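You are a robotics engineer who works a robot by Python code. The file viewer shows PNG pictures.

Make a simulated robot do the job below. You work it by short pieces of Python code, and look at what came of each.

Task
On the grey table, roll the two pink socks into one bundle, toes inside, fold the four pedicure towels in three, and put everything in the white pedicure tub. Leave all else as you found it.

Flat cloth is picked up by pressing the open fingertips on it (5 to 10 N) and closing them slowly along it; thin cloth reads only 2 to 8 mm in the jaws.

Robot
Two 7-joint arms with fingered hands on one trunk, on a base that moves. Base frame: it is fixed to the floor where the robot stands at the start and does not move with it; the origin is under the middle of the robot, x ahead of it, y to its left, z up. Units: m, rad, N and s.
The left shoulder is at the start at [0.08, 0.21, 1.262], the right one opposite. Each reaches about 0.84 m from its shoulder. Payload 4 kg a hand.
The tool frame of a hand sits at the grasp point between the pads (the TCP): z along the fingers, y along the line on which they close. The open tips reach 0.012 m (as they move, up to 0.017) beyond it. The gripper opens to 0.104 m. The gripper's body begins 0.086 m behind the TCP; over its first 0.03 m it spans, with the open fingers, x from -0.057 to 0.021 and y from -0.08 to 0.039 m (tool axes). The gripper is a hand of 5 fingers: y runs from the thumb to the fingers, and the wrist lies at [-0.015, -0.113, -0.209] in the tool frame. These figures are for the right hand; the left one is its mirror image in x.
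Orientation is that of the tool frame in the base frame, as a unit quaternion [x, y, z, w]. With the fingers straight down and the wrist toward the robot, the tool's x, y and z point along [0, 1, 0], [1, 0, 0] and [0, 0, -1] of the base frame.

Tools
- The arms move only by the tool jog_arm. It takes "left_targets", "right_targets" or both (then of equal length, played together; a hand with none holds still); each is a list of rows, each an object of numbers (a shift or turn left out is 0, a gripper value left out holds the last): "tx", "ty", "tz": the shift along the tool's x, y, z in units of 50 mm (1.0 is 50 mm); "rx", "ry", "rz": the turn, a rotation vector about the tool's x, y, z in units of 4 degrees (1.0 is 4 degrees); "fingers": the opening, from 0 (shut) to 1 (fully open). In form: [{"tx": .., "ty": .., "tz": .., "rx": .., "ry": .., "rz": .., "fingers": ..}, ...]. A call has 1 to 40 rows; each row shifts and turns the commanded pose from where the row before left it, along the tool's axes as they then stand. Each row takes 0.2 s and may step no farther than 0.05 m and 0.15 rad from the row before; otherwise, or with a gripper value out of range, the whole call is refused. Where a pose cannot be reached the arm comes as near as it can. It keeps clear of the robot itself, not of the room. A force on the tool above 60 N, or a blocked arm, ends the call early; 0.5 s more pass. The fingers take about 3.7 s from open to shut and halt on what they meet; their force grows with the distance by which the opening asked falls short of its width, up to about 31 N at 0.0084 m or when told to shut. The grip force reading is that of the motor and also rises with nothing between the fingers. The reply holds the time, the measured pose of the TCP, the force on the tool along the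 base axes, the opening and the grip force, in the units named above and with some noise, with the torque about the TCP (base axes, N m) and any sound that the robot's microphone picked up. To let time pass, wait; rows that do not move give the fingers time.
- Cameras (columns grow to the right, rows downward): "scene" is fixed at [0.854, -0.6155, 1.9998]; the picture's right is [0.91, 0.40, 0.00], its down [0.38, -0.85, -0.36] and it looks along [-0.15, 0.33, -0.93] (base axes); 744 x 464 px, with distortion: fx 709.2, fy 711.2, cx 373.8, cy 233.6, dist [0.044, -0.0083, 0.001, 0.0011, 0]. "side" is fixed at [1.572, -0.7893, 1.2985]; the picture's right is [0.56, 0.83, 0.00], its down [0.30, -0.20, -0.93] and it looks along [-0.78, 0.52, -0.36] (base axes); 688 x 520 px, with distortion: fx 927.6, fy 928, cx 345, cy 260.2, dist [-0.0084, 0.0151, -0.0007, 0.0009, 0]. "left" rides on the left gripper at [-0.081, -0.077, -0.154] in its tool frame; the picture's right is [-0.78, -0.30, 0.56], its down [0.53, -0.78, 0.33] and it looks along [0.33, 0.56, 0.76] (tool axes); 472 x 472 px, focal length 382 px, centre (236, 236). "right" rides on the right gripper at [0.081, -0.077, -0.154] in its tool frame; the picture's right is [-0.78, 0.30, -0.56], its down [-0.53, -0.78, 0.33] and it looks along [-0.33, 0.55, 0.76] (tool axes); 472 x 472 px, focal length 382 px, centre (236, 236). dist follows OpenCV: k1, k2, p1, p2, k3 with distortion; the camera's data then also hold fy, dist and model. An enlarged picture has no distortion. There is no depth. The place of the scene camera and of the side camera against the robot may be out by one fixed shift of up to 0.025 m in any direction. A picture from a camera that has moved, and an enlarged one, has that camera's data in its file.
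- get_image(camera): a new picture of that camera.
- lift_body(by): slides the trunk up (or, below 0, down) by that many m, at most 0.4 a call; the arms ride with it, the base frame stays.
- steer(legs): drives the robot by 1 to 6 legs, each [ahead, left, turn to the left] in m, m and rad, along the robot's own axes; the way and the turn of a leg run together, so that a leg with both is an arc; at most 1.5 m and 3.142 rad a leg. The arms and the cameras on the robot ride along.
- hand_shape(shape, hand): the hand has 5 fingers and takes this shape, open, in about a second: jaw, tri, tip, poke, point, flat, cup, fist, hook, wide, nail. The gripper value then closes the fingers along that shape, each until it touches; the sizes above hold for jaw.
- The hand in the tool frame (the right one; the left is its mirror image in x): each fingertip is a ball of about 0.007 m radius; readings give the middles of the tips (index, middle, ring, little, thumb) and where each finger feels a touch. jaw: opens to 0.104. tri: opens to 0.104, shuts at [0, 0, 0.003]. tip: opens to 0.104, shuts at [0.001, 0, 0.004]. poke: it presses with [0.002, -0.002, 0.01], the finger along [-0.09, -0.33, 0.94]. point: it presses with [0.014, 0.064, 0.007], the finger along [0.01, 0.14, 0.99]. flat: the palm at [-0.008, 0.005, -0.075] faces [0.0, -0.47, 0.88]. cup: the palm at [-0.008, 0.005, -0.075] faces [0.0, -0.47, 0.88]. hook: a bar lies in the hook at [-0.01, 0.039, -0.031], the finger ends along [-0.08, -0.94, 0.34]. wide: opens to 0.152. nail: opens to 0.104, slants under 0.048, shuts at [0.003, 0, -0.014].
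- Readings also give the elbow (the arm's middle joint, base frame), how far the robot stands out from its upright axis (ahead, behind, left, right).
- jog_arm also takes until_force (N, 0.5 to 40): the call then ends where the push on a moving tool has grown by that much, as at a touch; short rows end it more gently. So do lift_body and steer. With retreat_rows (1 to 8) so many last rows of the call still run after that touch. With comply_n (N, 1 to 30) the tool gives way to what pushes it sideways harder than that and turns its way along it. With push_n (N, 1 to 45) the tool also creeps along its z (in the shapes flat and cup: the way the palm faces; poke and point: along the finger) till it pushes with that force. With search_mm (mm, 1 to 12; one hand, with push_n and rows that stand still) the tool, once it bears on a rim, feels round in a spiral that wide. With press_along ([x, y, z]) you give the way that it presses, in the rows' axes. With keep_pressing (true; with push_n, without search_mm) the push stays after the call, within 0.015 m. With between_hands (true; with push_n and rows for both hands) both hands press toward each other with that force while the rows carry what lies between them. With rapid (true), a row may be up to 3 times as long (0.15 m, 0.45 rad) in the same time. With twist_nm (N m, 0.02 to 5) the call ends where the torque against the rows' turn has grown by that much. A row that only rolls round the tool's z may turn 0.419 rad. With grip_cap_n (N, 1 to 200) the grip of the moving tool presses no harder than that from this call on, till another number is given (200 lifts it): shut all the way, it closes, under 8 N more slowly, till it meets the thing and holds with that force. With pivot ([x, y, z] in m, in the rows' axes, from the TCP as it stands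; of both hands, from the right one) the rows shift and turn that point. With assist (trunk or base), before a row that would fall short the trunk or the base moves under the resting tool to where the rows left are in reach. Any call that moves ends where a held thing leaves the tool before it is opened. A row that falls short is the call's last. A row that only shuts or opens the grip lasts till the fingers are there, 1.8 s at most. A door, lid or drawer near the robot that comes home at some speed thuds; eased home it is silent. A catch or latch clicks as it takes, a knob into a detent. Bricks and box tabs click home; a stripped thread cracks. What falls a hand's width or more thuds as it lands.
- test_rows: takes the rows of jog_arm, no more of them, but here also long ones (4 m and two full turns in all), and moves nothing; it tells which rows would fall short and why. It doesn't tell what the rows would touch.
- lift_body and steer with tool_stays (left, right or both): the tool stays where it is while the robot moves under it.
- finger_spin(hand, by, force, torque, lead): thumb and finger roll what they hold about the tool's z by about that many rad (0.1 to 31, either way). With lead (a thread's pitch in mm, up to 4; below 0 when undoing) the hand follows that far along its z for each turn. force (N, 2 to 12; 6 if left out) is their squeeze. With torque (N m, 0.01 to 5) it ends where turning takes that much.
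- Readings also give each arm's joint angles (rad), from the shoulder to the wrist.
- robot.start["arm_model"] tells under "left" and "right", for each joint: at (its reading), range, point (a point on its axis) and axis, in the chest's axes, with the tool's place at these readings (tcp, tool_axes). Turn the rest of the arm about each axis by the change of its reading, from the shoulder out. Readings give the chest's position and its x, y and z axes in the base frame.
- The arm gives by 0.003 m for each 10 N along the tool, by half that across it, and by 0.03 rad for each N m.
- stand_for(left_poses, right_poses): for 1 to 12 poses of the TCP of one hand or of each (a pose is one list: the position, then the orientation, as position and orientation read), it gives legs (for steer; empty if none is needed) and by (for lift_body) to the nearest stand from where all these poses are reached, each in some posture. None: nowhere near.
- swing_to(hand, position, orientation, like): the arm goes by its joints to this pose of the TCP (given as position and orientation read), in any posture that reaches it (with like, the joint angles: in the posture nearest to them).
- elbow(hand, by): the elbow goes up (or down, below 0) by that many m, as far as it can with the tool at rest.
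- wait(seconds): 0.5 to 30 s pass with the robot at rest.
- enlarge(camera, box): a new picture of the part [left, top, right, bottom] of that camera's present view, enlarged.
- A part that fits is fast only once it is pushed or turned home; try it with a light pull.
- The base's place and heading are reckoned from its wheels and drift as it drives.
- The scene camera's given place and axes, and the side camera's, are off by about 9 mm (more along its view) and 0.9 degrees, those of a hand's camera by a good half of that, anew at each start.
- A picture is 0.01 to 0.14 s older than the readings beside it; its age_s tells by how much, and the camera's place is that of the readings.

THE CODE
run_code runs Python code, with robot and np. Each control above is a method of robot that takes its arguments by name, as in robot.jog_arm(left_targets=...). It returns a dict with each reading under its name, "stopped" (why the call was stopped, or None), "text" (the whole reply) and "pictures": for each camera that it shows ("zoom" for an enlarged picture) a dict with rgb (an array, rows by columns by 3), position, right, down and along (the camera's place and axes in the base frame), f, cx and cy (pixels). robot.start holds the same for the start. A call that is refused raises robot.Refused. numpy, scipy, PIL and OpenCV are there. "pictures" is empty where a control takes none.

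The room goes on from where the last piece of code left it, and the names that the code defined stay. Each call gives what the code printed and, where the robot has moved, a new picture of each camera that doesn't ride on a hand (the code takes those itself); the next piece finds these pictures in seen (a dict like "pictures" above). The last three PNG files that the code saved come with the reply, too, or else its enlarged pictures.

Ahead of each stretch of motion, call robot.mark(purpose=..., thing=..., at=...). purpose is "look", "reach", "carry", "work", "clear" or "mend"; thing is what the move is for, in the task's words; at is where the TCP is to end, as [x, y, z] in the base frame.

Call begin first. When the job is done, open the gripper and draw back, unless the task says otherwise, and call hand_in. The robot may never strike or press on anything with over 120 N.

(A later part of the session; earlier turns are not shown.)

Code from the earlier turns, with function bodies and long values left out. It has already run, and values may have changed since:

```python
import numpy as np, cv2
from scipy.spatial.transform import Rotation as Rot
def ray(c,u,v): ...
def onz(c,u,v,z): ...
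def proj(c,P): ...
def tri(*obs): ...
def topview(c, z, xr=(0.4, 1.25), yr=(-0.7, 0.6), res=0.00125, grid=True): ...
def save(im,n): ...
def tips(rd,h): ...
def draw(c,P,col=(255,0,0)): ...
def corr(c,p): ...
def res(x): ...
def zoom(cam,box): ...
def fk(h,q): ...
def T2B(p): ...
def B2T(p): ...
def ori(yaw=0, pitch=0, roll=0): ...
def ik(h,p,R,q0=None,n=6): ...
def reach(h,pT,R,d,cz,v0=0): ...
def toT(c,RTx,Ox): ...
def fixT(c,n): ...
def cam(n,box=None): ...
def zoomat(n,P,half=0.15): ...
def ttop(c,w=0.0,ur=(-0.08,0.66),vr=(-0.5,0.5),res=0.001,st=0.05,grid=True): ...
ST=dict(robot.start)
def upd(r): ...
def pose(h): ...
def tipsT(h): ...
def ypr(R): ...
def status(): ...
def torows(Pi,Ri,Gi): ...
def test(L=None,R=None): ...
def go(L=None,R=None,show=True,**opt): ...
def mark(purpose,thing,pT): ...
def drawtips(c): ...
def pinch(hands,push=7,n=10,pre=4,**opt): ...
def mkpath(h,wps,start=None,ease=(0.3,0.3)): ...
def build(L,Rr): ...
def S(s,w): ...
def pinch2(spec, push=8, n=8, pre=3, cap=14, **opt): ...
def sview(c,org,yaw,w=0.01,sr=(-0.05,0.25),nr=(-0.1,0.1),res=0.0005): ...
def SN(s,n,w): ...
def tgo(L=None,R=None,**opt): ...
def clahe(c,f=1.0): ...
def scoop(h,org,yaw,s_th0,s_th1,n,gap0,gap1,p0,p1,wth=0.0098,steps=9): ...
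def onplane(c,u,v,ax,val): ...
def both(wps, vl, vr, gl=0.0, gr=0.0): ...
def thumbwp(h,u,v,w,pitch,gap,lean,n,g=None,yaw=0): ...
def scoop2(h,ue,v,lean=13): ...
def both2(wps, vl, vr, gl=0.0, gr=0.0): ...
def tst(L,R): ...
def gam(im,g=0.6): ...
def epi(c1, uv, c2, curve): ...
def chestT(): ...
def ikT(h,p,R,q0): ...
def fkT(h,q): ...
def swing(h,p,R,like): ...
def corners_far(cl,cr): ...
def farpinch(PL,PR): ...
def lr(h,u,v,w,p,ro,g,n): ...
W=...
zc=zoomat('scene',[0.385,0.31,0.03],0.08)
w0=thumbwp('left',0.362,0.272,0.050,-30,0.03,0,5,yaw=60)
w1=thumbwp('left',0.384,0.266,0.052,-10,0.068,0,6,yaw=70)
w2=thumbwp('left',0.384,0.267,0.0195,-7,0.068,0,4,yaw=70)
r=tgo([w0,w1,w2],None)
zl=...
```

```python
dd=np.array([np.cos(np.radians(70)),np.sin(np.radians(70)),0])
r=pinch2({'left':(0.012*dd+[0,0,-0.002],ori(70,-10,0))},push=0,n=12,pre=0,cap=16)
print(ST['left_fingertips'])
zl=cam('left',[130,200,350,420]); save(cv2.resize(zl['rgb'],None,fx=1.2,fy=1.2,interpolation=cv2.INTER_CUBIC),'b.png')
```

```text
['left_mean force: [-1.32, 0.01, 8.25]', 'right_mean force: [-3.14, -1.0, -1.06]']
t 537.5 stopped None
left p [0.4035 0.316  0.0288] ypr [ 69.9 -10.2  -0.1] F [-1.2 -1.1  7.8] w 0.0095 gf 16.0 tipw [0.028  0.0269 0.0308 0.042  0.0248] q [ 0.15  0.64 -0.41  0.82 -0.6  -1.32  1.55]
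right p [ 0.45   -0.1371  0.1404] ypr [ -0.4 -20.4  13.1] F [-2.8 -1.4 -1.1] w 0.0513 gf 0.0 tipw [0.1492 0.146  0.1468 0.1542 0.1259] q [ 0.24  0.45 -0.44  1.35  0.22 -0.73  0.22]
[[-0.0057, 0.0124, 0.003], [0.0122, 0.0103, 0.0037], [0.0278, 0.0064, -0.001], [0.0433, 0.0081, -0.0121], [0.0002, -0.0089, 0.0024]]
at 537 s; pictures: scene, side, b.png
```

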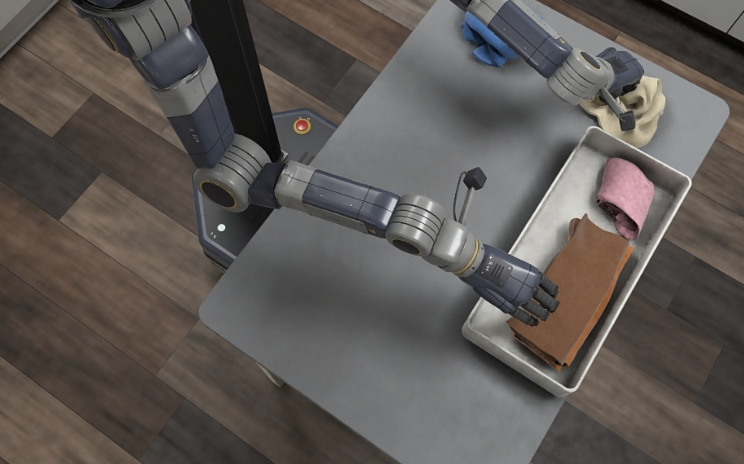

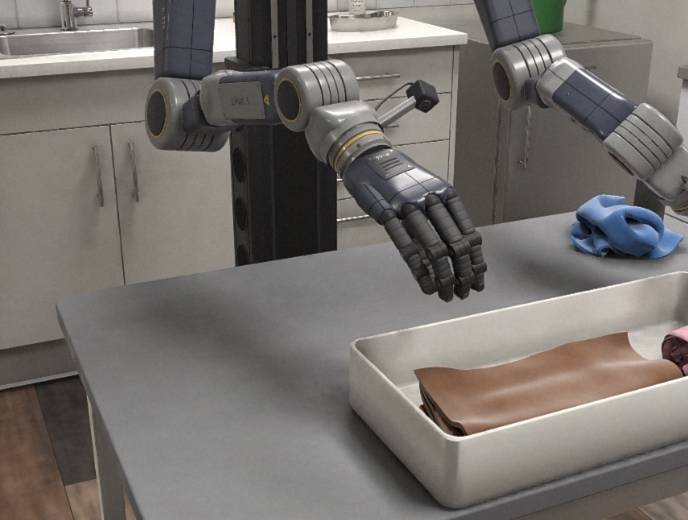

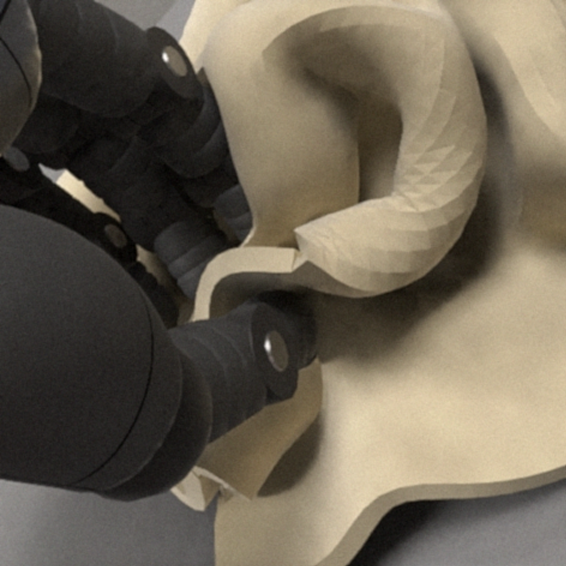

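```python
mark('carry','cream pedicure towel',[0.26,0.10,0.40])
r=tgo([([0.40,0.318,0.07],ori(66,-12,0),0,4),([0.375,0.315,0.2],ori(45,-24,0),0,6),([0.31,0.26,0.33],ori(12,-38,0),0,7),([0.265,0.11,0.395],ori(-15,-47,0),0,8)],None)
print(ST['left_fingertips'])
```

```text
["left joints allow a turn about the tool's z of: [4.538, -3.491]"]
t 542.9 stopped None
left p [0.2656 0.1133 0.3938] ypr [-14.  -46.8  -0.7] F [-0.5 -1.1  0.2] w 0.0082 gf 15.6 tipw [0.4016 0.3968 0.3989 0.4076 0.3887] q [ 0.54  0.16 -0.66  2.43  0.18 -1.09  0.01]
right p [ 0.4504 -0.1364  0.1402] ypr [ -0.3 -20.3  13.2] F [-2.1 -1.8 -0.6] w 0.0513 gf 0.0 tipw [0.149  0.1458 0.1465 0.1539 0.1257] q [ 0.24  0.45 -0.44  1.35  0.22 -0.73  0.22]
[[-0.006, 0.0143, 0.0038], [0.0101, 0.0083, 0.0042], [0.0278, 0.0064, -0.001], [0.0433, 0.0081, -0.0121], [-0.0051, -0.0067, 0.0004]]
at 543 s; pictures: scene, side
```

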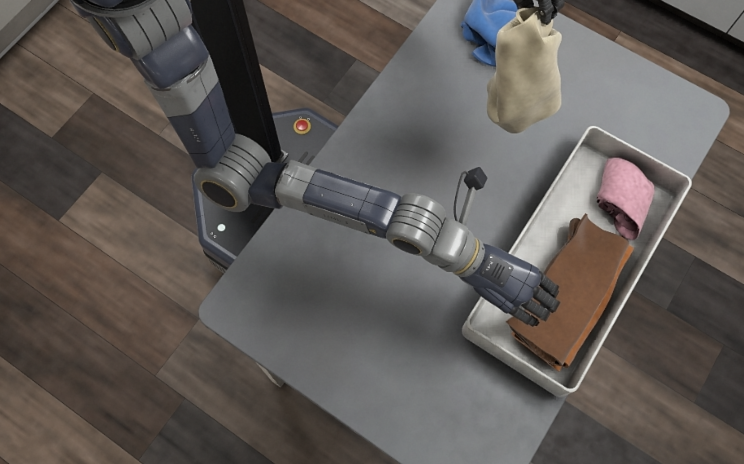

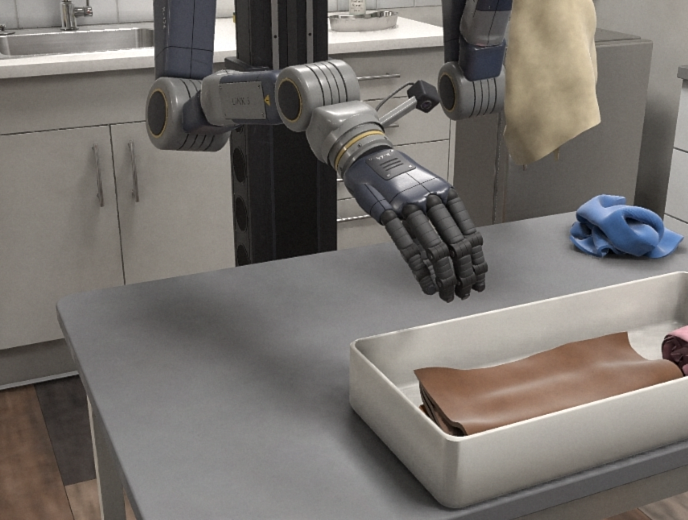

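```python
mark('reach','cream pedicure towel',[0.25,0.04,0.2])
r=tgo(None,[([0.34,-0.10,0.19],ori(-5,-12,45),0.5,6),([0.225,-0.06,0.21],ori(-18,0,80),0.5,7)])
if r:
    z1=cam('side',[430,0,688,195]); z3=cam('scene',[420,0,645,140]); zr=cam('right')
    save(z1['rgb'],'a.png'); save(z3['rgb'],'c.png'); save(zr['rgb'],'b.png')
```

```text
["right joints allow a turn about the tool's z of: [2.618, -3.142]"]
t 546.0 stopped None
left p [0.2658 0.1139 0.3933] ypr [-14.  -46.7  -0.9] F [-0.9 -1.5  0.5] w 0.0082 gf 15.7 tipw [0.4011 0.3963 0.3983 0.407  0.3882] q [ 0.54  0.16 -0.65  2.43  0.18 -1.09  0.01]
right p [ 0.2252 -0.0601  0.2104] ypr [-17.9  -0.2  80.1] F [-5.1 -3.1 -0.2] w 0.0513 gf 0.0 tipw [0.2152 0.1992 0.1834 0.1697 0.21  ] q [ 0.45 -0.39 -0.28  1.91  1.31 -0.79 -0.02]
at 546 s; pictures: scene, side, a.png, c.png, b.png
```

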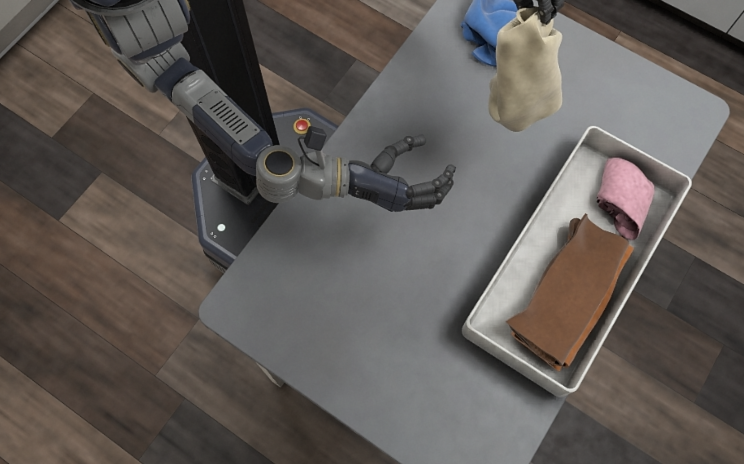

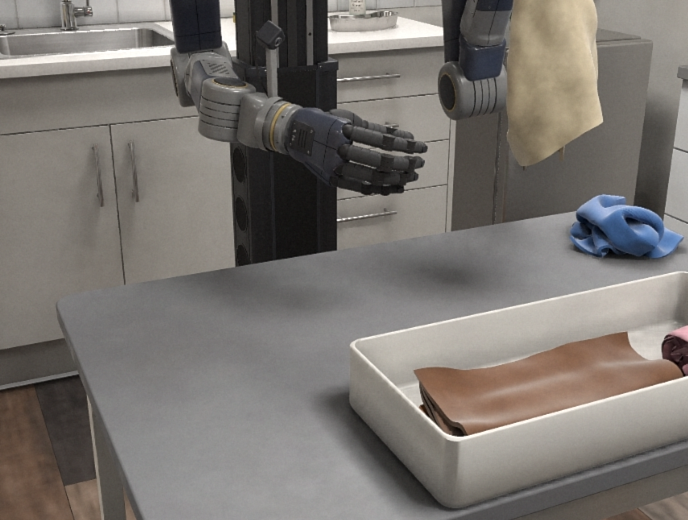

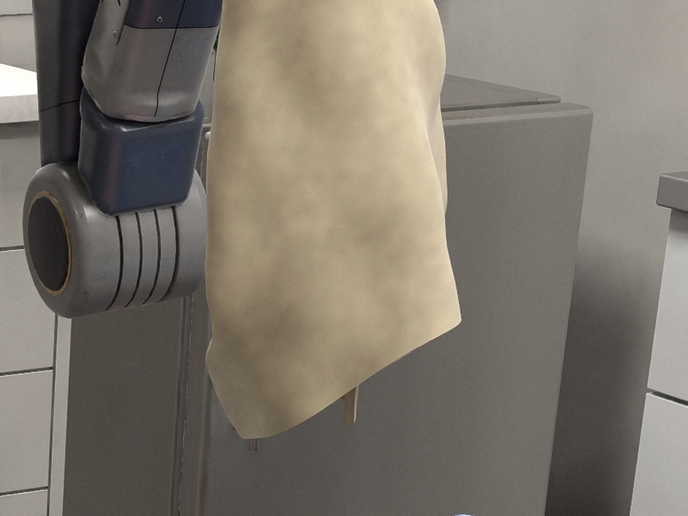

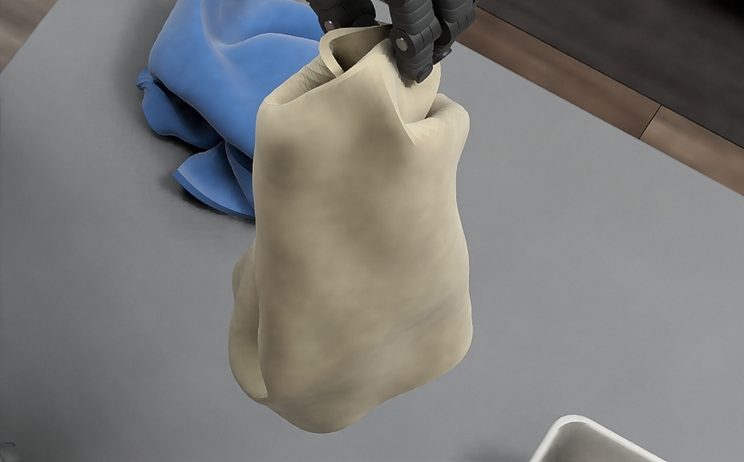

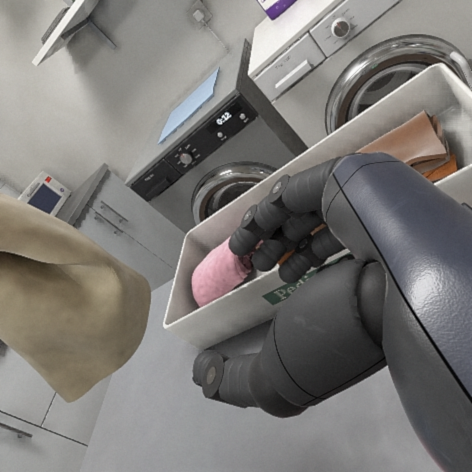

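```python
zr=cam('right',[0,180,250,430]); zl=cam('left'); save(np.hstack([zl['rgb'],gam(zr['rgb'],0.8)]),'b.png')
```

```text
at 548 s; pictures: b.png
```

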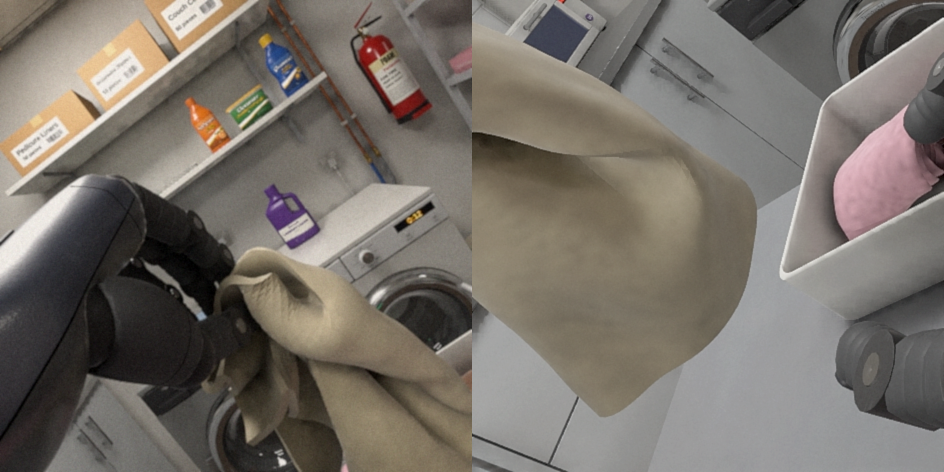

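```python
z1=cam('side',[480,70,640,191]); z3=cam('scene',[470,50,600,141])
save(gam(z1['rgb'],0.8),'a.png'); save(gam(z3['rgb'],0.8),'c.png')
o,d=ray(zr,131,414)
for s in np.arange(0.26,0.42,0.02):
    p=o+d*s; print(p.round(3),proj(z1,p).round(),proj(z3,p).round())
```

```text
[0.203 0.056 0.224] [[ 33. 213.]] [[ 13. 205.]]
[0.211 0.073 0.217] [[ 97. 237.]] [[ 59. 189.]]
[0.218 0.09  0.21 ] [[160. 261.]] [[103. 173.]]
[0.225 0.108 0.203] [[223. 285.]] [[147. 157.]]
[0.232 0.125 0.195] [[286. 309.]] [[190. 142.]]
[0.239 0.142 0.188] [[348. 333.]] [[232. 127.]]
[0.247 0.159 0.181] [[410. 356.]] [[274. 113.]]
[0.254 0.177 0.174] [[471. 380.]] [[314.  98.]]
at 548 s; pictures: a.png, c.png
```

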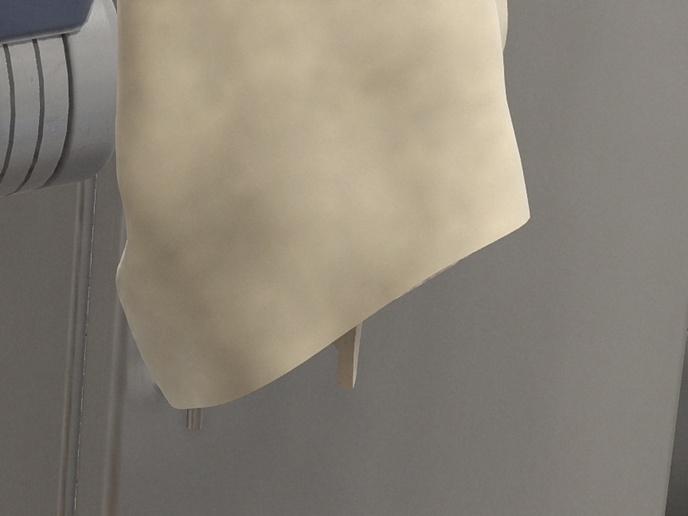

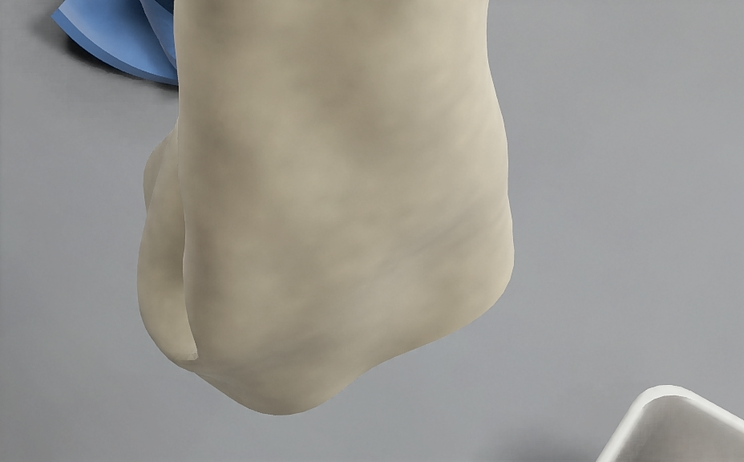

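```python
def ikT2(h,p,R,q0,dz=0):
    e,q=ik(h,np.array(p)-chestT()-[0,0,dz],R,q0=q0,n=1); pts=fk(h,q)[2]+chestT()+[0,0,dz]
    return round(e,2),q.round(2),pts[3].round(2),pts[5].round(2)
for dz in(0,0.1,0.15):
    for p,yw,pi in[([0.28,0.2,0.33],75,-25),([0.28,0.16,0.33],75,-15),([0.28,0.2,0.33],90,-15)]:
        print(dz,p,yw,pi,ikT2('left',p,ori(yw,pi,0),[0.3,0.3,-0.6,1.7,-0.8,-1.4,1.2],dz))
    print('R',ikT2('right',[0.25,0.14,0.14],ori(-30,0,78),ST['right_joint angles'],dz))
```

```text
0 [0.28, 0.2, 0.33] 75 -25 (np.float64(0.0), array([-0.84,  0.77,  0.49,  1.61, -1.58, -1.82,  0.91]), array([-0.  ,  0.05,  0.27]), array([0.22, 0.02, 0.47]))
0 [0.28, 0.16, 0.33] 75 -15 (np.float64(0.0), array([-0.97,  0.94,  0.67,  1.56, -1.62, -1.83,  0.91]), array([-0. ,  0. ,  0.3]), array([0.22, 0.01, 0.5 ]))
0 [0.28, 0.2, 0.33] 90 -15 (np.float64(0.0), array([-0.93,  1.07,  0.86,  1.45, -1.82, -1.8 ,  1.06]), array([ 0.02, -0.01,  0.34]), array([0.27, 0.04, 0.5 ]))
R (np.float64(0.0), array([ 0.22,  0.09, -1.26,  1.39,  1.74,  0.63, -0.1 ]), array([-0.11, -0.24,  0.19]), array([0.05, 0.02, 0.17]))
0.1 [0.28, 0.2, 0.33] 75 -25 (np.float64(0.0), array([-0.74,  0.52,  0.34,  1.53, -1.34, -1.86,  1.21]), array([-0.03,  0.11,  0.32]), array([0.22, 0.02, 0.47]))
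0.1 [0.28, 0.16, 0.33] 75 -15 (np.float64(0.0), array([-0.91,  0.66,  0.57,  1.51, -1.35, -1.86,  1.17]), array([-0.03,  0.06,  0.35]), array([0.22, 0.01, 0.5 ]))
0.1 [0.28, 0.2, 0.33] 90 -15 (np.float64(0.0), array([-0.89,  0.79,  0.78,  1.4 , -1.53, -1.84,  1.28]), array([-0.01,  0.04,  0.37]), array([0.27, 0.04, 0.5 ]))
R (np.float64(0.0), array([-0.17,  0.19, -1.01,  0.96,  1.42,  0.74,  0.45]), array([-0.07, -0.23,  0.3 ]), array([0.05, 0.02, 0.17]))
0.15 [0.28, 0.2, 0.33] 75 -25 (np.float64(0.0), array([-0.83,  0.46,  0.46,  1.45, -1.33, -1.78,  1.35]), array([-0.05,  0.11,  0.37]), array([0.22, 0.02, 0.47]))
0.15 [0.28, 0.16, 0.33] 75 -15 (np.float64(0.0), array([-0.79,  0.53,  0.39,  1.45, -1.17, -1.88,  1.33]), array([-0.03,  0.1 ,  0.38]), array([0.22, 0.01, 0.5 ]))
0.15 [0.28, 0.2, 0.33] 90 -15 (np.float64(0.0), array([-0.87,  0.69,  0.76,  1.34, -1.41, -1.82,  1.41]), array([-0.02,  0.06,  0.4 ]), array([0.27, 0.04, 0.5 ]))
R (np.float64(0.0), array([-0.46,  0.28, -0.86,  0.65,  1.34,  0.84,  0.71]), array([-0.05, -0.2 ,  0.35]), array([0.05, 0.02, 0.17]))
at 548 s; pictures: none, as the robot has not moved
```

```python
mark('work','cream pedicure towel',[0.28,0.17,0.35])
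r=upd(robot.lift_body(by=0.1,tool_stays='both'))
r=tgo([([0.275,0.145,0.37],ori(30,-36,0),0,9),([0.28,0.17,0.35],ori(76,-25,0),0,10)],[([0.20,-0.03,0.17],ori(-26,0,78),0.5,12)])
print(ST['left_fingertips'])
```

```text
["left joints allow a turn about the tool's z of: [4.014, -1.745]", "right joints allow a turn about the tool's z of: [0.175, 0.0]"]
t 557.0 stopped None
left p [0.2806 0.1696 0.3517] ypr [ 76.1 -25.2  -0.3] F [-0.3 -0.8  0.2] w 0.0078 gf 15.9 tipw [0.3543 0.3518 0.3548 0.3658 0.3469] q [-1.1   0.72  0.82  1.5  -1.65 -1.7   1.19]
right p [ 0.1994 -0.0305  0.1708] ypr [-26.1   0.4  78. ] F [-6.8 -2.8 -1. ] w 0.0513 gf 0.1 tipw [0.1751 0.1592 0.1437 0.1305 0.1706] q [ 0.61 -0.51 -0.42  1.48  1.82 -0.65 -0.82]
[[-0.006, 0.0143, 0.0038], [0.0104, 0.0107, 0.0048], [0.0274, 0.0062, -0.0007], [0.0433, 0.0081, -0.0121], [-0.0008, -0.0075, 0.0017]]
at 557 s; pictures: scene, side
```

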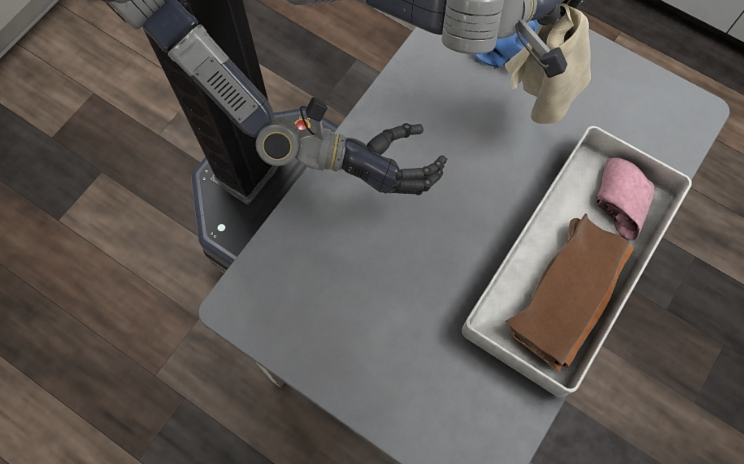

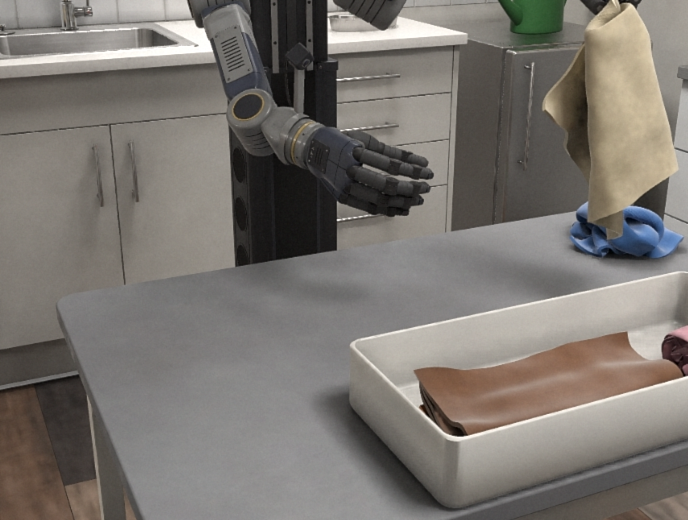

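```python
z1=cam('side',[370,0,688,250]); z3=cam('scene',[450,0,660,135]); zr=cam('right')
save(z1['rgb'],'a.png'); save(z3['rgb'],'c.png'); save(gam(zr['rgb'],0.8),'b.png')
```

```text
at 560 s; pictures: a.png, c.png, b.png
```

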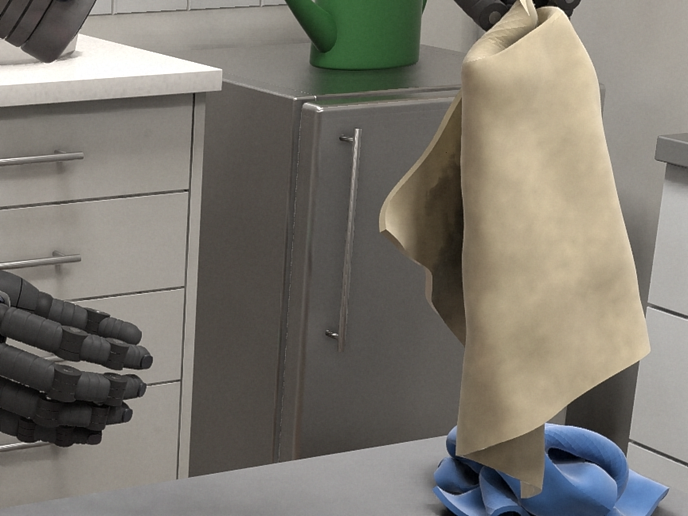

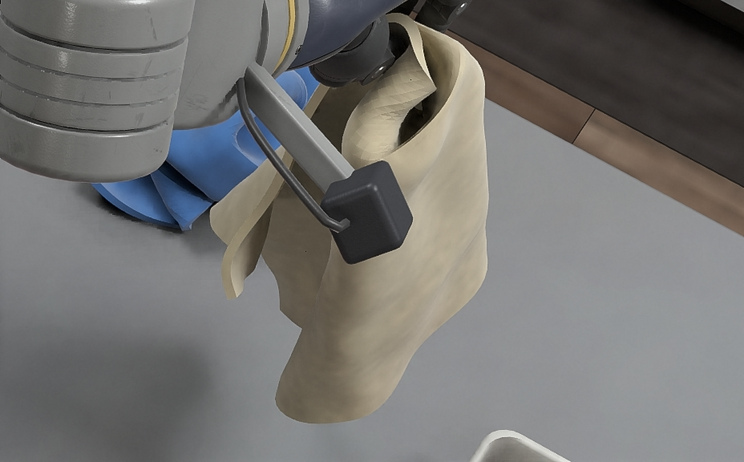

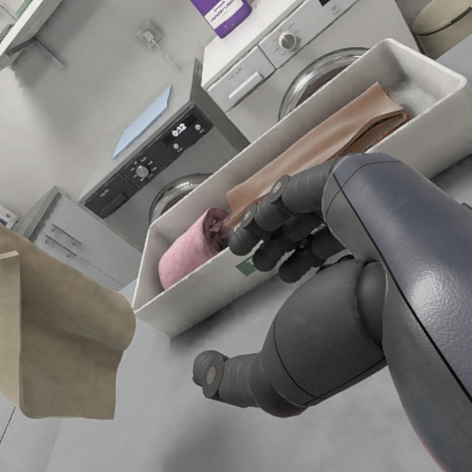

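```python
zr=cam('right',[0,210,230,440]); z1=cam('side',[490,60,688,250]); z3=cam('scene',[480,35,610,130])
save(z1['rgb'],'a.png'); save(z3['rgb'],'c.png'); save(cv2.resize(gam(zr['rgb'],0.8),None,fx=1.3,fy=1.3,interpolation=cv2.INTER_CUBIC),'b.png')
```

```text
at 560 s; pictures: a.png, c.png, b.png
```

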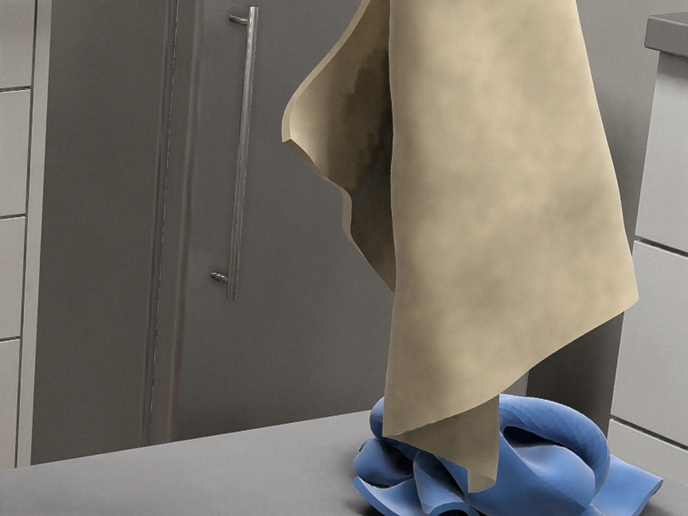

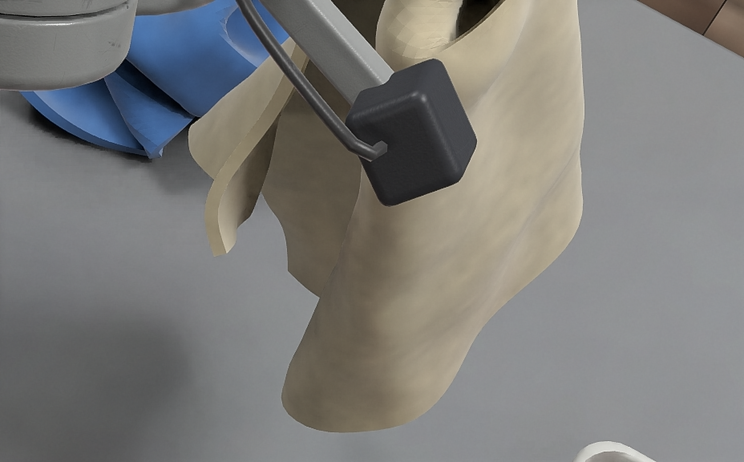

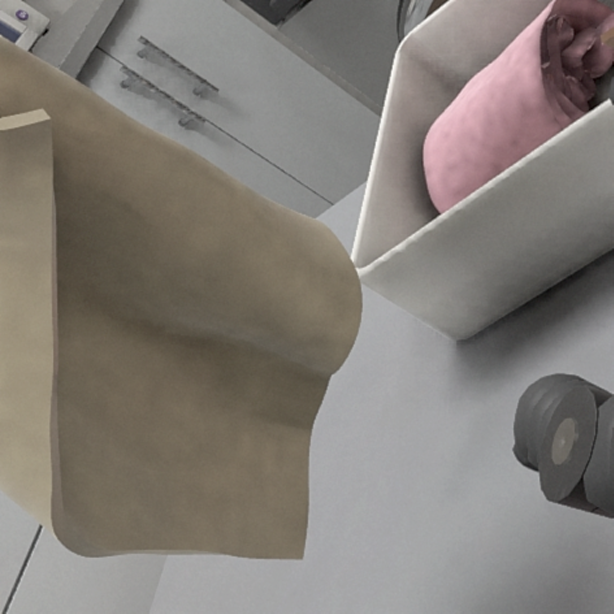

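```python
A=pose('left')[0]
C1,e=tri((z1,285,140),(z3,222,253),(zr,48/1.3,115/1.3)); print('C1',C1.round(3),e,np.linalg.norm(C1-A))
for uv in[(470,491),(493,484)]:
    C2,e=tri((z1,*uv),(zr,303/1.3,557/1.3)); print('C2',C2.round(3),e,np.linalg.norm(C2-A),proj(z3,C2).round())
cr=np.array([(50,120),(54,250),(54,400),(56,520),(80,553),(200,552),(303,557)])/1.3
for uv in[(305,152),(325,178),(347,192),(346,230),(370,262),(393,290)]: print(epi(z1,uv,zr,cr))
cs=[(222,253),(212,210),(222,175),(255,135),(300,70)]
for uv in[(286,120),(310,80),(345,35),(365,3)]: print('up',epi(z1,uv,z3,cs))
```

```text
C1 [0.27  0.09  0.246] [0.0012, 0.0014, 0.0012] 0.1330541576859116
C2 [0.27  0.214 0.067] [0.001, 0.001] 0.28872850878939554 [[296. 278.]]
C2 [0.274 0.222 0.066] [0.0031, 0.0031] 0.29011326149205835 [[315. 268.]]
(array([0.271, 0.101, 0.239]), 0.0002)
(array([0.263, 0.119, 0.223]), 0.0)
(array([0.264, 0.131, 0.217]), 0.0002)
(array([0.235, 0.155, 0.19 ]), 0.0001)
(array([0.227, 0.177, 0.17 ]), 0.0001)
(array([0.23 , 0.189, 0.156]), 0.0002)
up (array([0.261, 0.097, 0.251]), 0.0)
up (array([0.258, 0.109, 0.266]), 0.0001)
up (array([0.262, 0.123, 0.285]), 0.0)
up (array([0.265, 0.128, 0.298]), 0.0019)
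at 560 s; pictures: none, as the robot has not moved
```

```python
def plan(rot,LT):
    Rz=Rot.from_euler('z',-rot,degrees=True)
    return np.array(LT)+Rz.apply(np.array([0.262,0.117,0.248])-A)
for dz in(0,-0.1):
  for rot,LT in[(45,[0.30,0.05,0.37]),(65,[0.32,0.04,0.37]),(80,[0.32,0.04,0.37])]:
    Gp=plan(rot,LT); yw=180-rot+5
    print(dz,rot,Gp.round(3))
    print('   L',ikT2('left',LT,ori(76-rot,-35,0),[0.3,0.3,-0.3,2,-0.3,-1.2,0.3],dz))
    for q0 in([0.8,0.8,-0.9,1.6,0.3,-1.2,-1.6],[0.3,0.3,-0.2,1.8,0.8,-1.0,-2.2]):
        print('   R',ikT2('right',Gp,ori(yw,0,-78),q0,dz))
```

```text
0 45 [0.25  0.026 0.266]
   L (np.float64(0.0), array([-0.71,  0.38, -0.14,  1.72, -1.16, -1.6 ,  1.02]), array([-0.05,  0.14,  0.31]), array([ 0.11, -0.05,  0.48]))
   R (np.float64(0.0), array([ 0.76,  0.27, -1.02,  1.44,  1.62, -1.29, -2.95]), array([-0.08, -0.28,  0.3 ]), array([ 0.21, -0.2 ,  0.32]))
   R (np.float64(0.0), array([ 0.41,  0.19, -0.55,  1.43,  1.5 , -1.4 , -2.96]), array([-0.09, -0.24,  0.3 ]), array([ 0.21, -0.2 ,  0.32]))
0 65 [0.265 0.035 0.266]
   L (np.float64(0.0), array([-0.41,  0.26, -0.32,  1.89, -0.86, -1.27,  0.81]), array([-0.06,  0.18,  0.3 ]), array([0.11, 0.01, 0.48]))
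   R (np.float64(0.0), array([ 0.63, -0.03, -0.81,  1.62,  1.34, -1.02, -2.87]), array([-0.15, -0.22,  0.29]), array([ 0.15, -0.16,  0.32]))
   R (np.float64(0.0), array([-0.4 , -0.02,  0.2 ,  1.62,  1.35, -1.  , -2.86]), array([-0.15, -0.22,  0.29]), array([ 0.15, -0.16,  0.32]))
0 80 [0.265 0.049 0.266]
   L (np.float64(0.0), array([-0.15,  0.17, -0.4 ,  2.  , -0.51, -1.03,  0.51]), array([-0.09,  0.2 ,  0.29]), array([0.11, 0.07, 0.48]))
   R (np.float64(0.0), array([ 0.45, -0.17, -0.77,  1.71,  1.15, -0.63, -2.75]), array([-0.19, -0.2 ,  0.3 ]), array([ 0.1 , -0.11,  0.32]))
   R (np.float64(0.0), array([-0.21, -0.12, -0.21,  1.71,  1.18, -0.53, -2.68]), array([-0.17, -0.23,  0.3 ]), array([ 0.1 , -0.11,  0.32]))
-0.1 45 [0.25  0.026 0.266]
   L (np.float64(0.0), array([-0.53,  0.65, -0.37,  1.8 , -1.06, -1.83,  0.78]), array([0.03, 0.12, 0.24]), array([ 0.11, -0.05,  0.48]))
   R (np.float64(0.0), array([ 0.74,  0.41, -1.02,  1.68,  1.64, -1.26, -2.62]), array([-0.05, -0.3 ,  0.21]), array([ 0.21, -0.2 ,  0.32]))
   R (np.float64(0.0), array([ 0.49,  0.31, -0.66,  1.68,  1.52, -1.39, -2.62]), array([-0.06, -0.26,  0.2 ]), array([ 0.21, -0.2 ,  0.32]))
-0.1 65 [0.265 0.035 0.266]
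   L (np.float64(0.0), array([-0.46,  0.54, -0.27,  1.97, -0.75, -1.54,  0.56]), array([0.  , 0.15, 0.23]), array([0.11, 0.01, 0.48]))
   R (np.float64(0.0), array([ 0.92,  0.2 , -1.24,  1.88,  1.25, -0.94, -2.4 ]), array([-0.1 , -0.27,  0.2 ]), array([ 0.15, -0.16,  0.32]))
   R (np.float64(0.0), array([ 0.57,  0.11, -0.83,  1.88,  1.2 , -1.04, -2.45]), array([-0.11, -0.24,  0.19]), array([ 0.15, -0.16,  0.32]))
-0.1 80 [0.265 0.049 0.266]
   L (np.float64(0.0), array([-0.17,  0.5 , -0.41,  2.09, -0.37, -1.42,  0.4 ]), array([0.  , 0.19, 0.22]), array([0.11, 0.07, 0.48]))
   R (np.float64(0.0), array([ 0.48, -0.03, -0.9 ,  1.97,  0.76, -0.74, -2.17]), array([-0.15, -0.22,  0.19]), array([ 0.1 , -0.11,  0.32]))
   R (np.float64(0.0), array([-0.54, -0.02,  0.09,  1.97,  0.75, -0.72, -2.14]), array([-0.14, -0.23,  0.19]), array([ 0.1 , -0.11,  0.32]))
at 560 s; pictures: none, as the robot has not moved
```

```python
LT=np.array([0.325,0.055,0.37]); Gp=plan(76,LT); Rg=ori(106,0,-78); z=Rg.apply([0,0,1]); print(Gp,z)
mark('reach','cream pedicure towel',Gp)
r=tgo([([0.31,0.115,0.36],ori(38,-30,0),0,10),(LT,ori(0,-35,0),0,10)],[([0.17,-0.04,0.225],ori(38,-76,0),0.5,12),(Gp-0.09*z,Rg,0.5,12)])
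if r:
    print(ST['left_fingertips'])
```

```text
[0.2695 0.0603 0.2663] [ 0.9403  0.2696 -0.2079]
["left joints allow a turn about the tool's z of: [4.712, -3.316]", "right joints allow a turn about the tool's z of: [0.175, -1.745]"]
t 566.4 stopped None
left p [0.3235 0.0547 0.3698] ypr [  0.2 -34.9  -0.2] F [-1.3 -2.1  0.5] w 0.0078 gf 16.0 tipw [0.3748 0.3713 0.3738 0.3842 0.3643] q [-1.19  0.21  0.74  2.   -0.59 -0.96  0.38]
right p [0.1853 0.0369 0.2847] ypr [105.9   0.1 -78. ] F [-4.1 -1.  -1.9] w 0.0513 gf 0.0 tipw [0.2784 0.2944 0.3116 0.3295 0.2839] q [ 0.31 -0.49 -0.55  1.96  1.12 -0.74 -2.9 ]
[[-0.006, 0.0143, 0.0038], [0.0112, 0.0077, 0.0034], [0.0274, 0.0062, -0.0007], [0.0433, 0.0081, -0.0121], [-0.0043, -0.0066, 0.0021]]
at 566 s; pictures: scene, side
```

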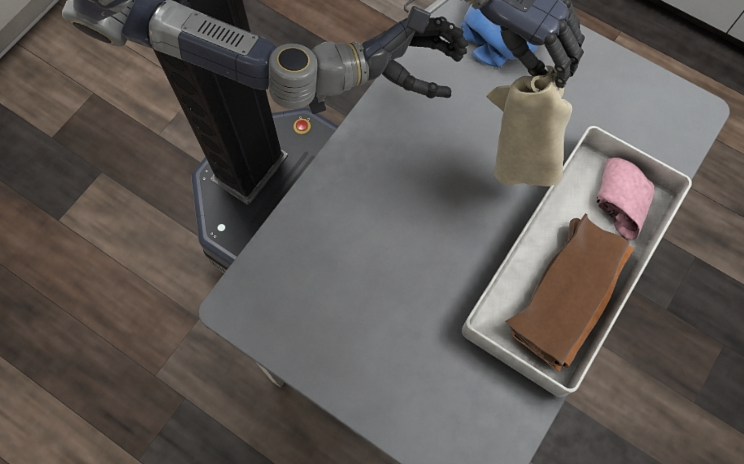

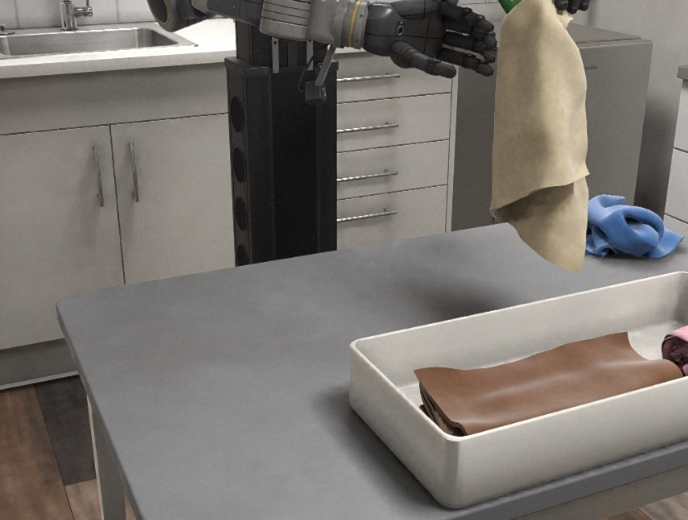

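```python
zr=cam('right'); z3=cam('scene',[430,50,590,150]); zl=cam('left')
save(z3['rgb'],'c.png'); save(gam(np.hstack([zl['rgb'],zr['rgb']]),0.8),'b.png')
```

```text
at 568 s; pictures: c.png, b.png
```

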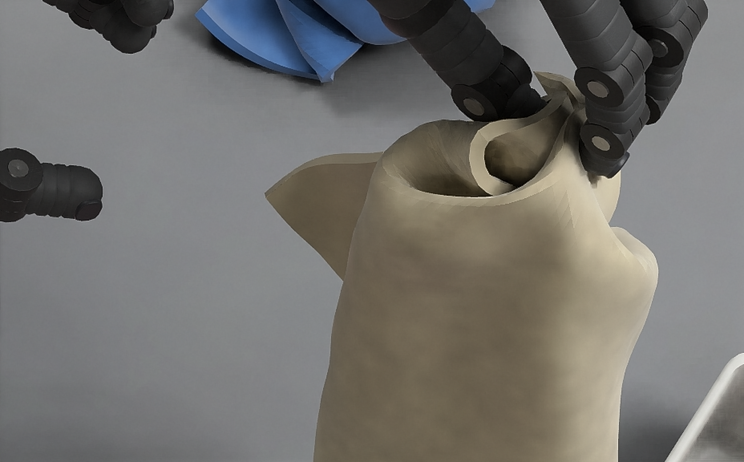

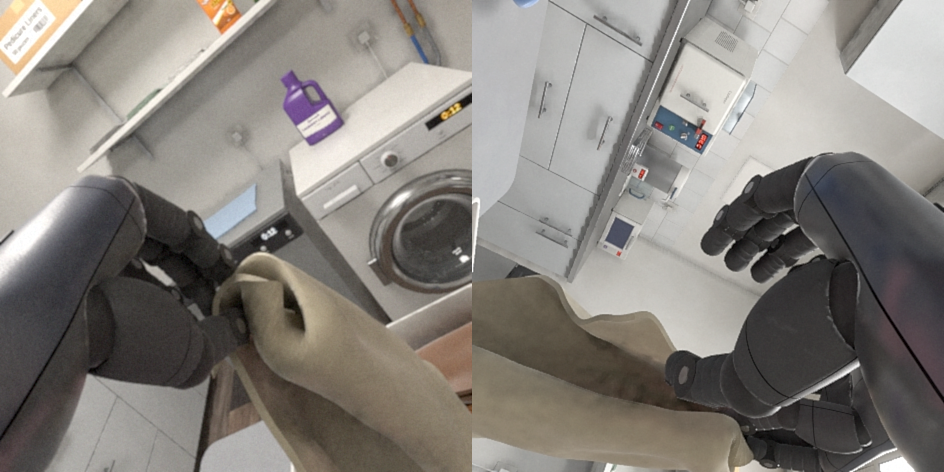

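```python
zr=cam('right',[50,240,250,440]); z3=cam('scene',[465,70,545,120])
save(gam(zr['rgb'],0.7),'b.png'); save(z3['rgb'],'c.png')
```

```text
at 568 s; pictures: b.png, c.png
```

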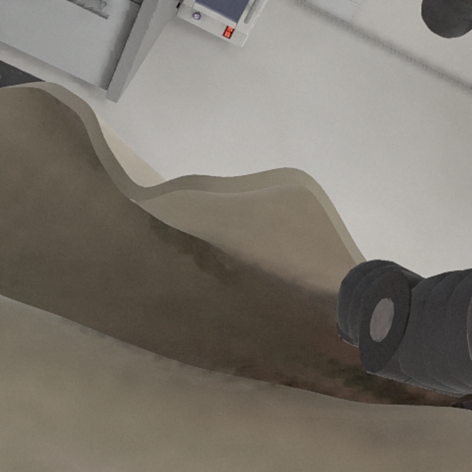

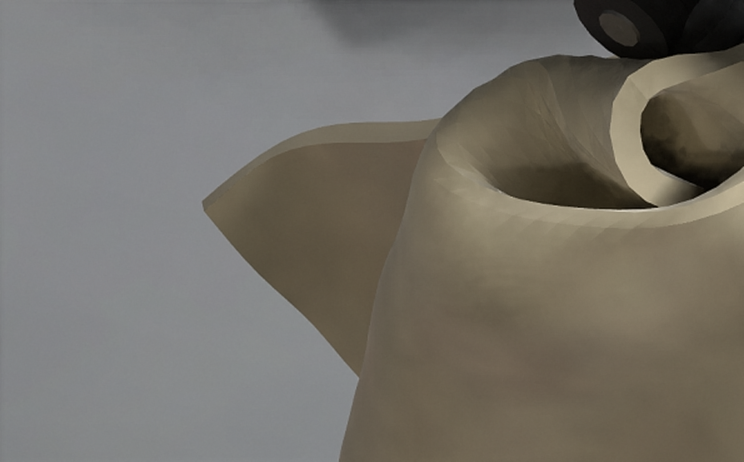

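```python
A=pose('left')[0]
for uv in[(138,195),(305,178)]:
    p,e=tri((zr,*uv),(z3,205,205)); print(uv,p.round(3),e,np.linalg.norm(p-A).round(3))
cr=[(138,193),(180,184),(240,183),(290,175),(315,185),(340,225),(362,260)]
for uv in[(250,168),(300,140),(360,131),(430,128)]: print('up',epi(z3,uv,zr,cr))
cr=[(138,193),(112,160),(85,110),(55,88),(20,87)]
for uv in[(235,243),(265,278),(310,320),(355,372)]: print('down',epi(z3,uv,zr,cr))
```

```text
(138, 195) [0.244 0.05  0.24 ] [0.013, 0.013] 0.152
(305, 178) [0.239 0.052 0.266] [0.005, 0.005] 0.134
up (array([0.245, 0.059, 0.264]), 0.0)
up (array([0.25 , 0.064, 0.269]), 0.0)
up (array([0.257, 0.07 , 0.272]), 0.0)
up (array([0.266, 0.076, 0.272]), 0.0001)
down (array([0.25 , 0.051, 0.238]), 0.01)
down (array([0.256, 0.052, 0.236]), 0.0072)
down (array([0.265, 0.053, 0.234]), 0.004)
down (array([0.273, 0.055, 0.232]), 0.0)
at 568 s; pictures: none, as the robot has not moved
```

```python
G=np.array([0.264,0.068,0.266]); Rg=ori(108,0,-78); z=Rg.apply([0,0,1])
im=gam(zr['rgb'],0.7).copy(); im2=z3['rgb'].copy()
for p,col in[(G,(0,255,0)),(G+Rg.apply([0,-0.026,0.003]),(255,0,0)),(G+Rg.apply([0.006,0.026,0.004]),(0,0,255)),(G+Rg.apply([-0.011,0.026,0.004]),(0,0,255))]:
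    u,v=proj(zr,p)[0]; cv2.circle(im,(int(u),int(v)),7,col,2)
    u,v=proj(z3,p)[0]; cv2.circle(im2,(int(u),int(v)),7,col,2)
save(np.hstack([im[:462],im2]),'b.png')
tst(None,[(G-0.04*z,Rg,0.42,3),(G,Rg,0.34,4)])
```

```text
every row is in reach
at 568 s; pictures: scene, side, b.png
```

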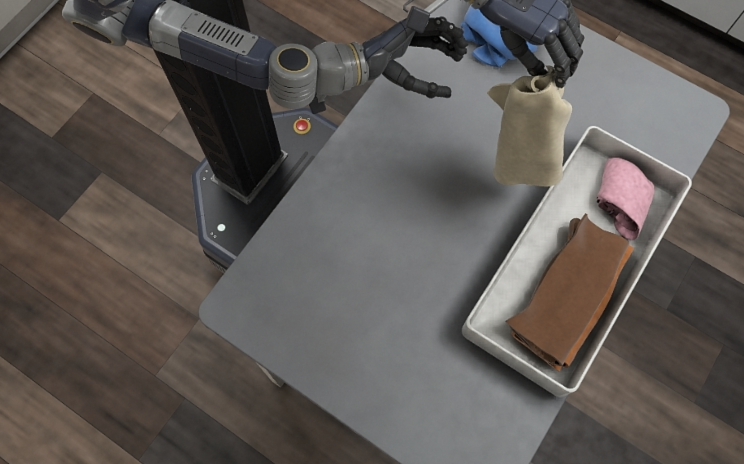

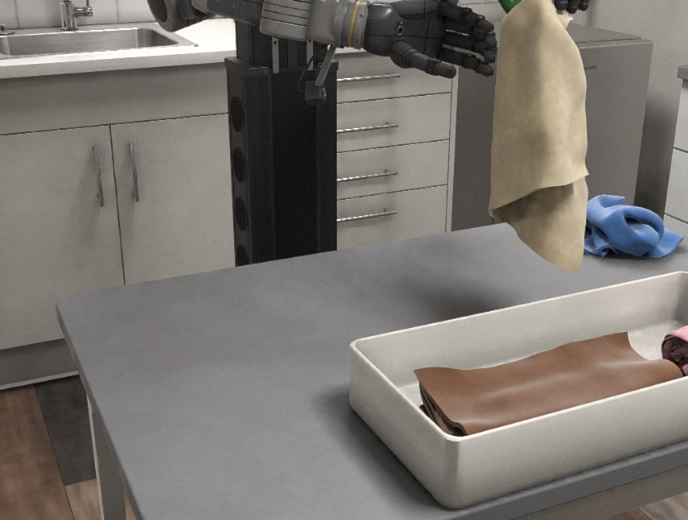

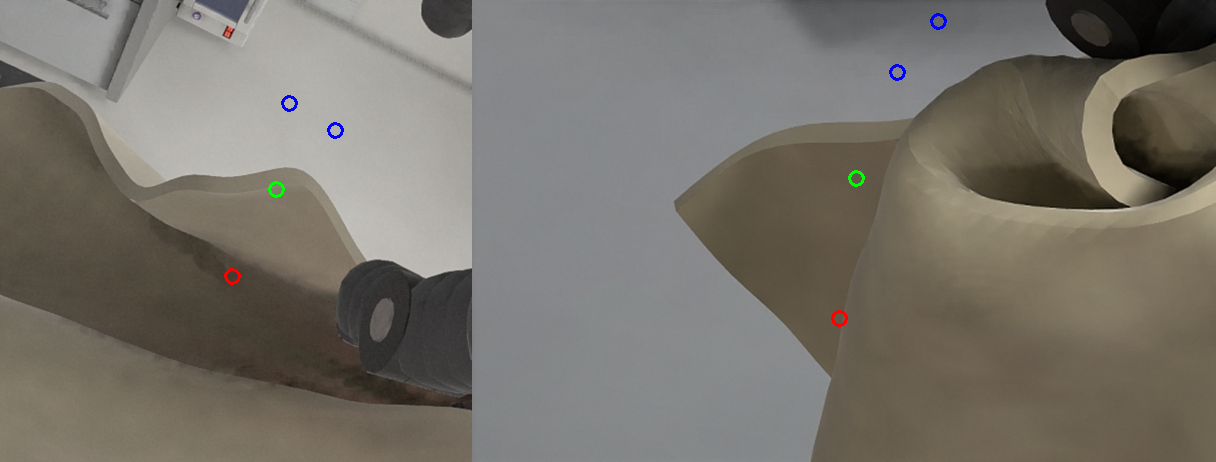

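```python
G2=G+Rg.apply([-0.002,-0.004,0.004])
r=tgo(None,[(G2-0.04*z,Rg,0.44,3),(G2,Rg,0.36,4),(G2,Rg,0.0,7),(G2,Rg,0.0,2)],grip_cap_n=15)
print(ST['right_fingertips'])
zr=cam('right',[100,200,340,440]); z3=cam('scene',[455,55,565,124]); save(np.hstack([gam(zr['rgb'],0.6)[:462],z3['rgb']]),'b.png')
```

```text
['left_mean force: [-1.67, -1.0, -0.08]', 'right_mean force: [-4.14, -1.26, -2.64]', "right joints allow a turn about the tool's z of: [0.349, -1.396]"]
t 572.8 stopped None
left p [0.3233 0.0547 0.3698] ypr [  0.2 -34.9  -0.2] F [-1.4 -1.1 -0.1] w 0.0078 gf 16.2 tipw [0.3748 0.3713 0.3738 0.3842 0.3643] q [-1.19  0.2   0.74  2.   -0.6  -0.96  0.38]
right p [0.2688 0.0657 0.2671] ypr [107.8   0.  -78.4] F [-3.9 -2.2 -2.7] w 0.0092 gf 14.7 tipw [0.2614 0.2772 0.2936 0.3115 0.2667] q [ 0.32 -0.09 -0.72  1.67  1.18 -0.6  -2.73]
[[0.0051, 0.01, 0.0031], [-0.0111, 0.0122, 0.0038], [-0.0272, 0.0085, 0.0003], [-0.043, 0.0097, -0.0113], [0.0003, -0.0049, 0.0005]]
at 573 s; pictures: scene, side, b.png
```

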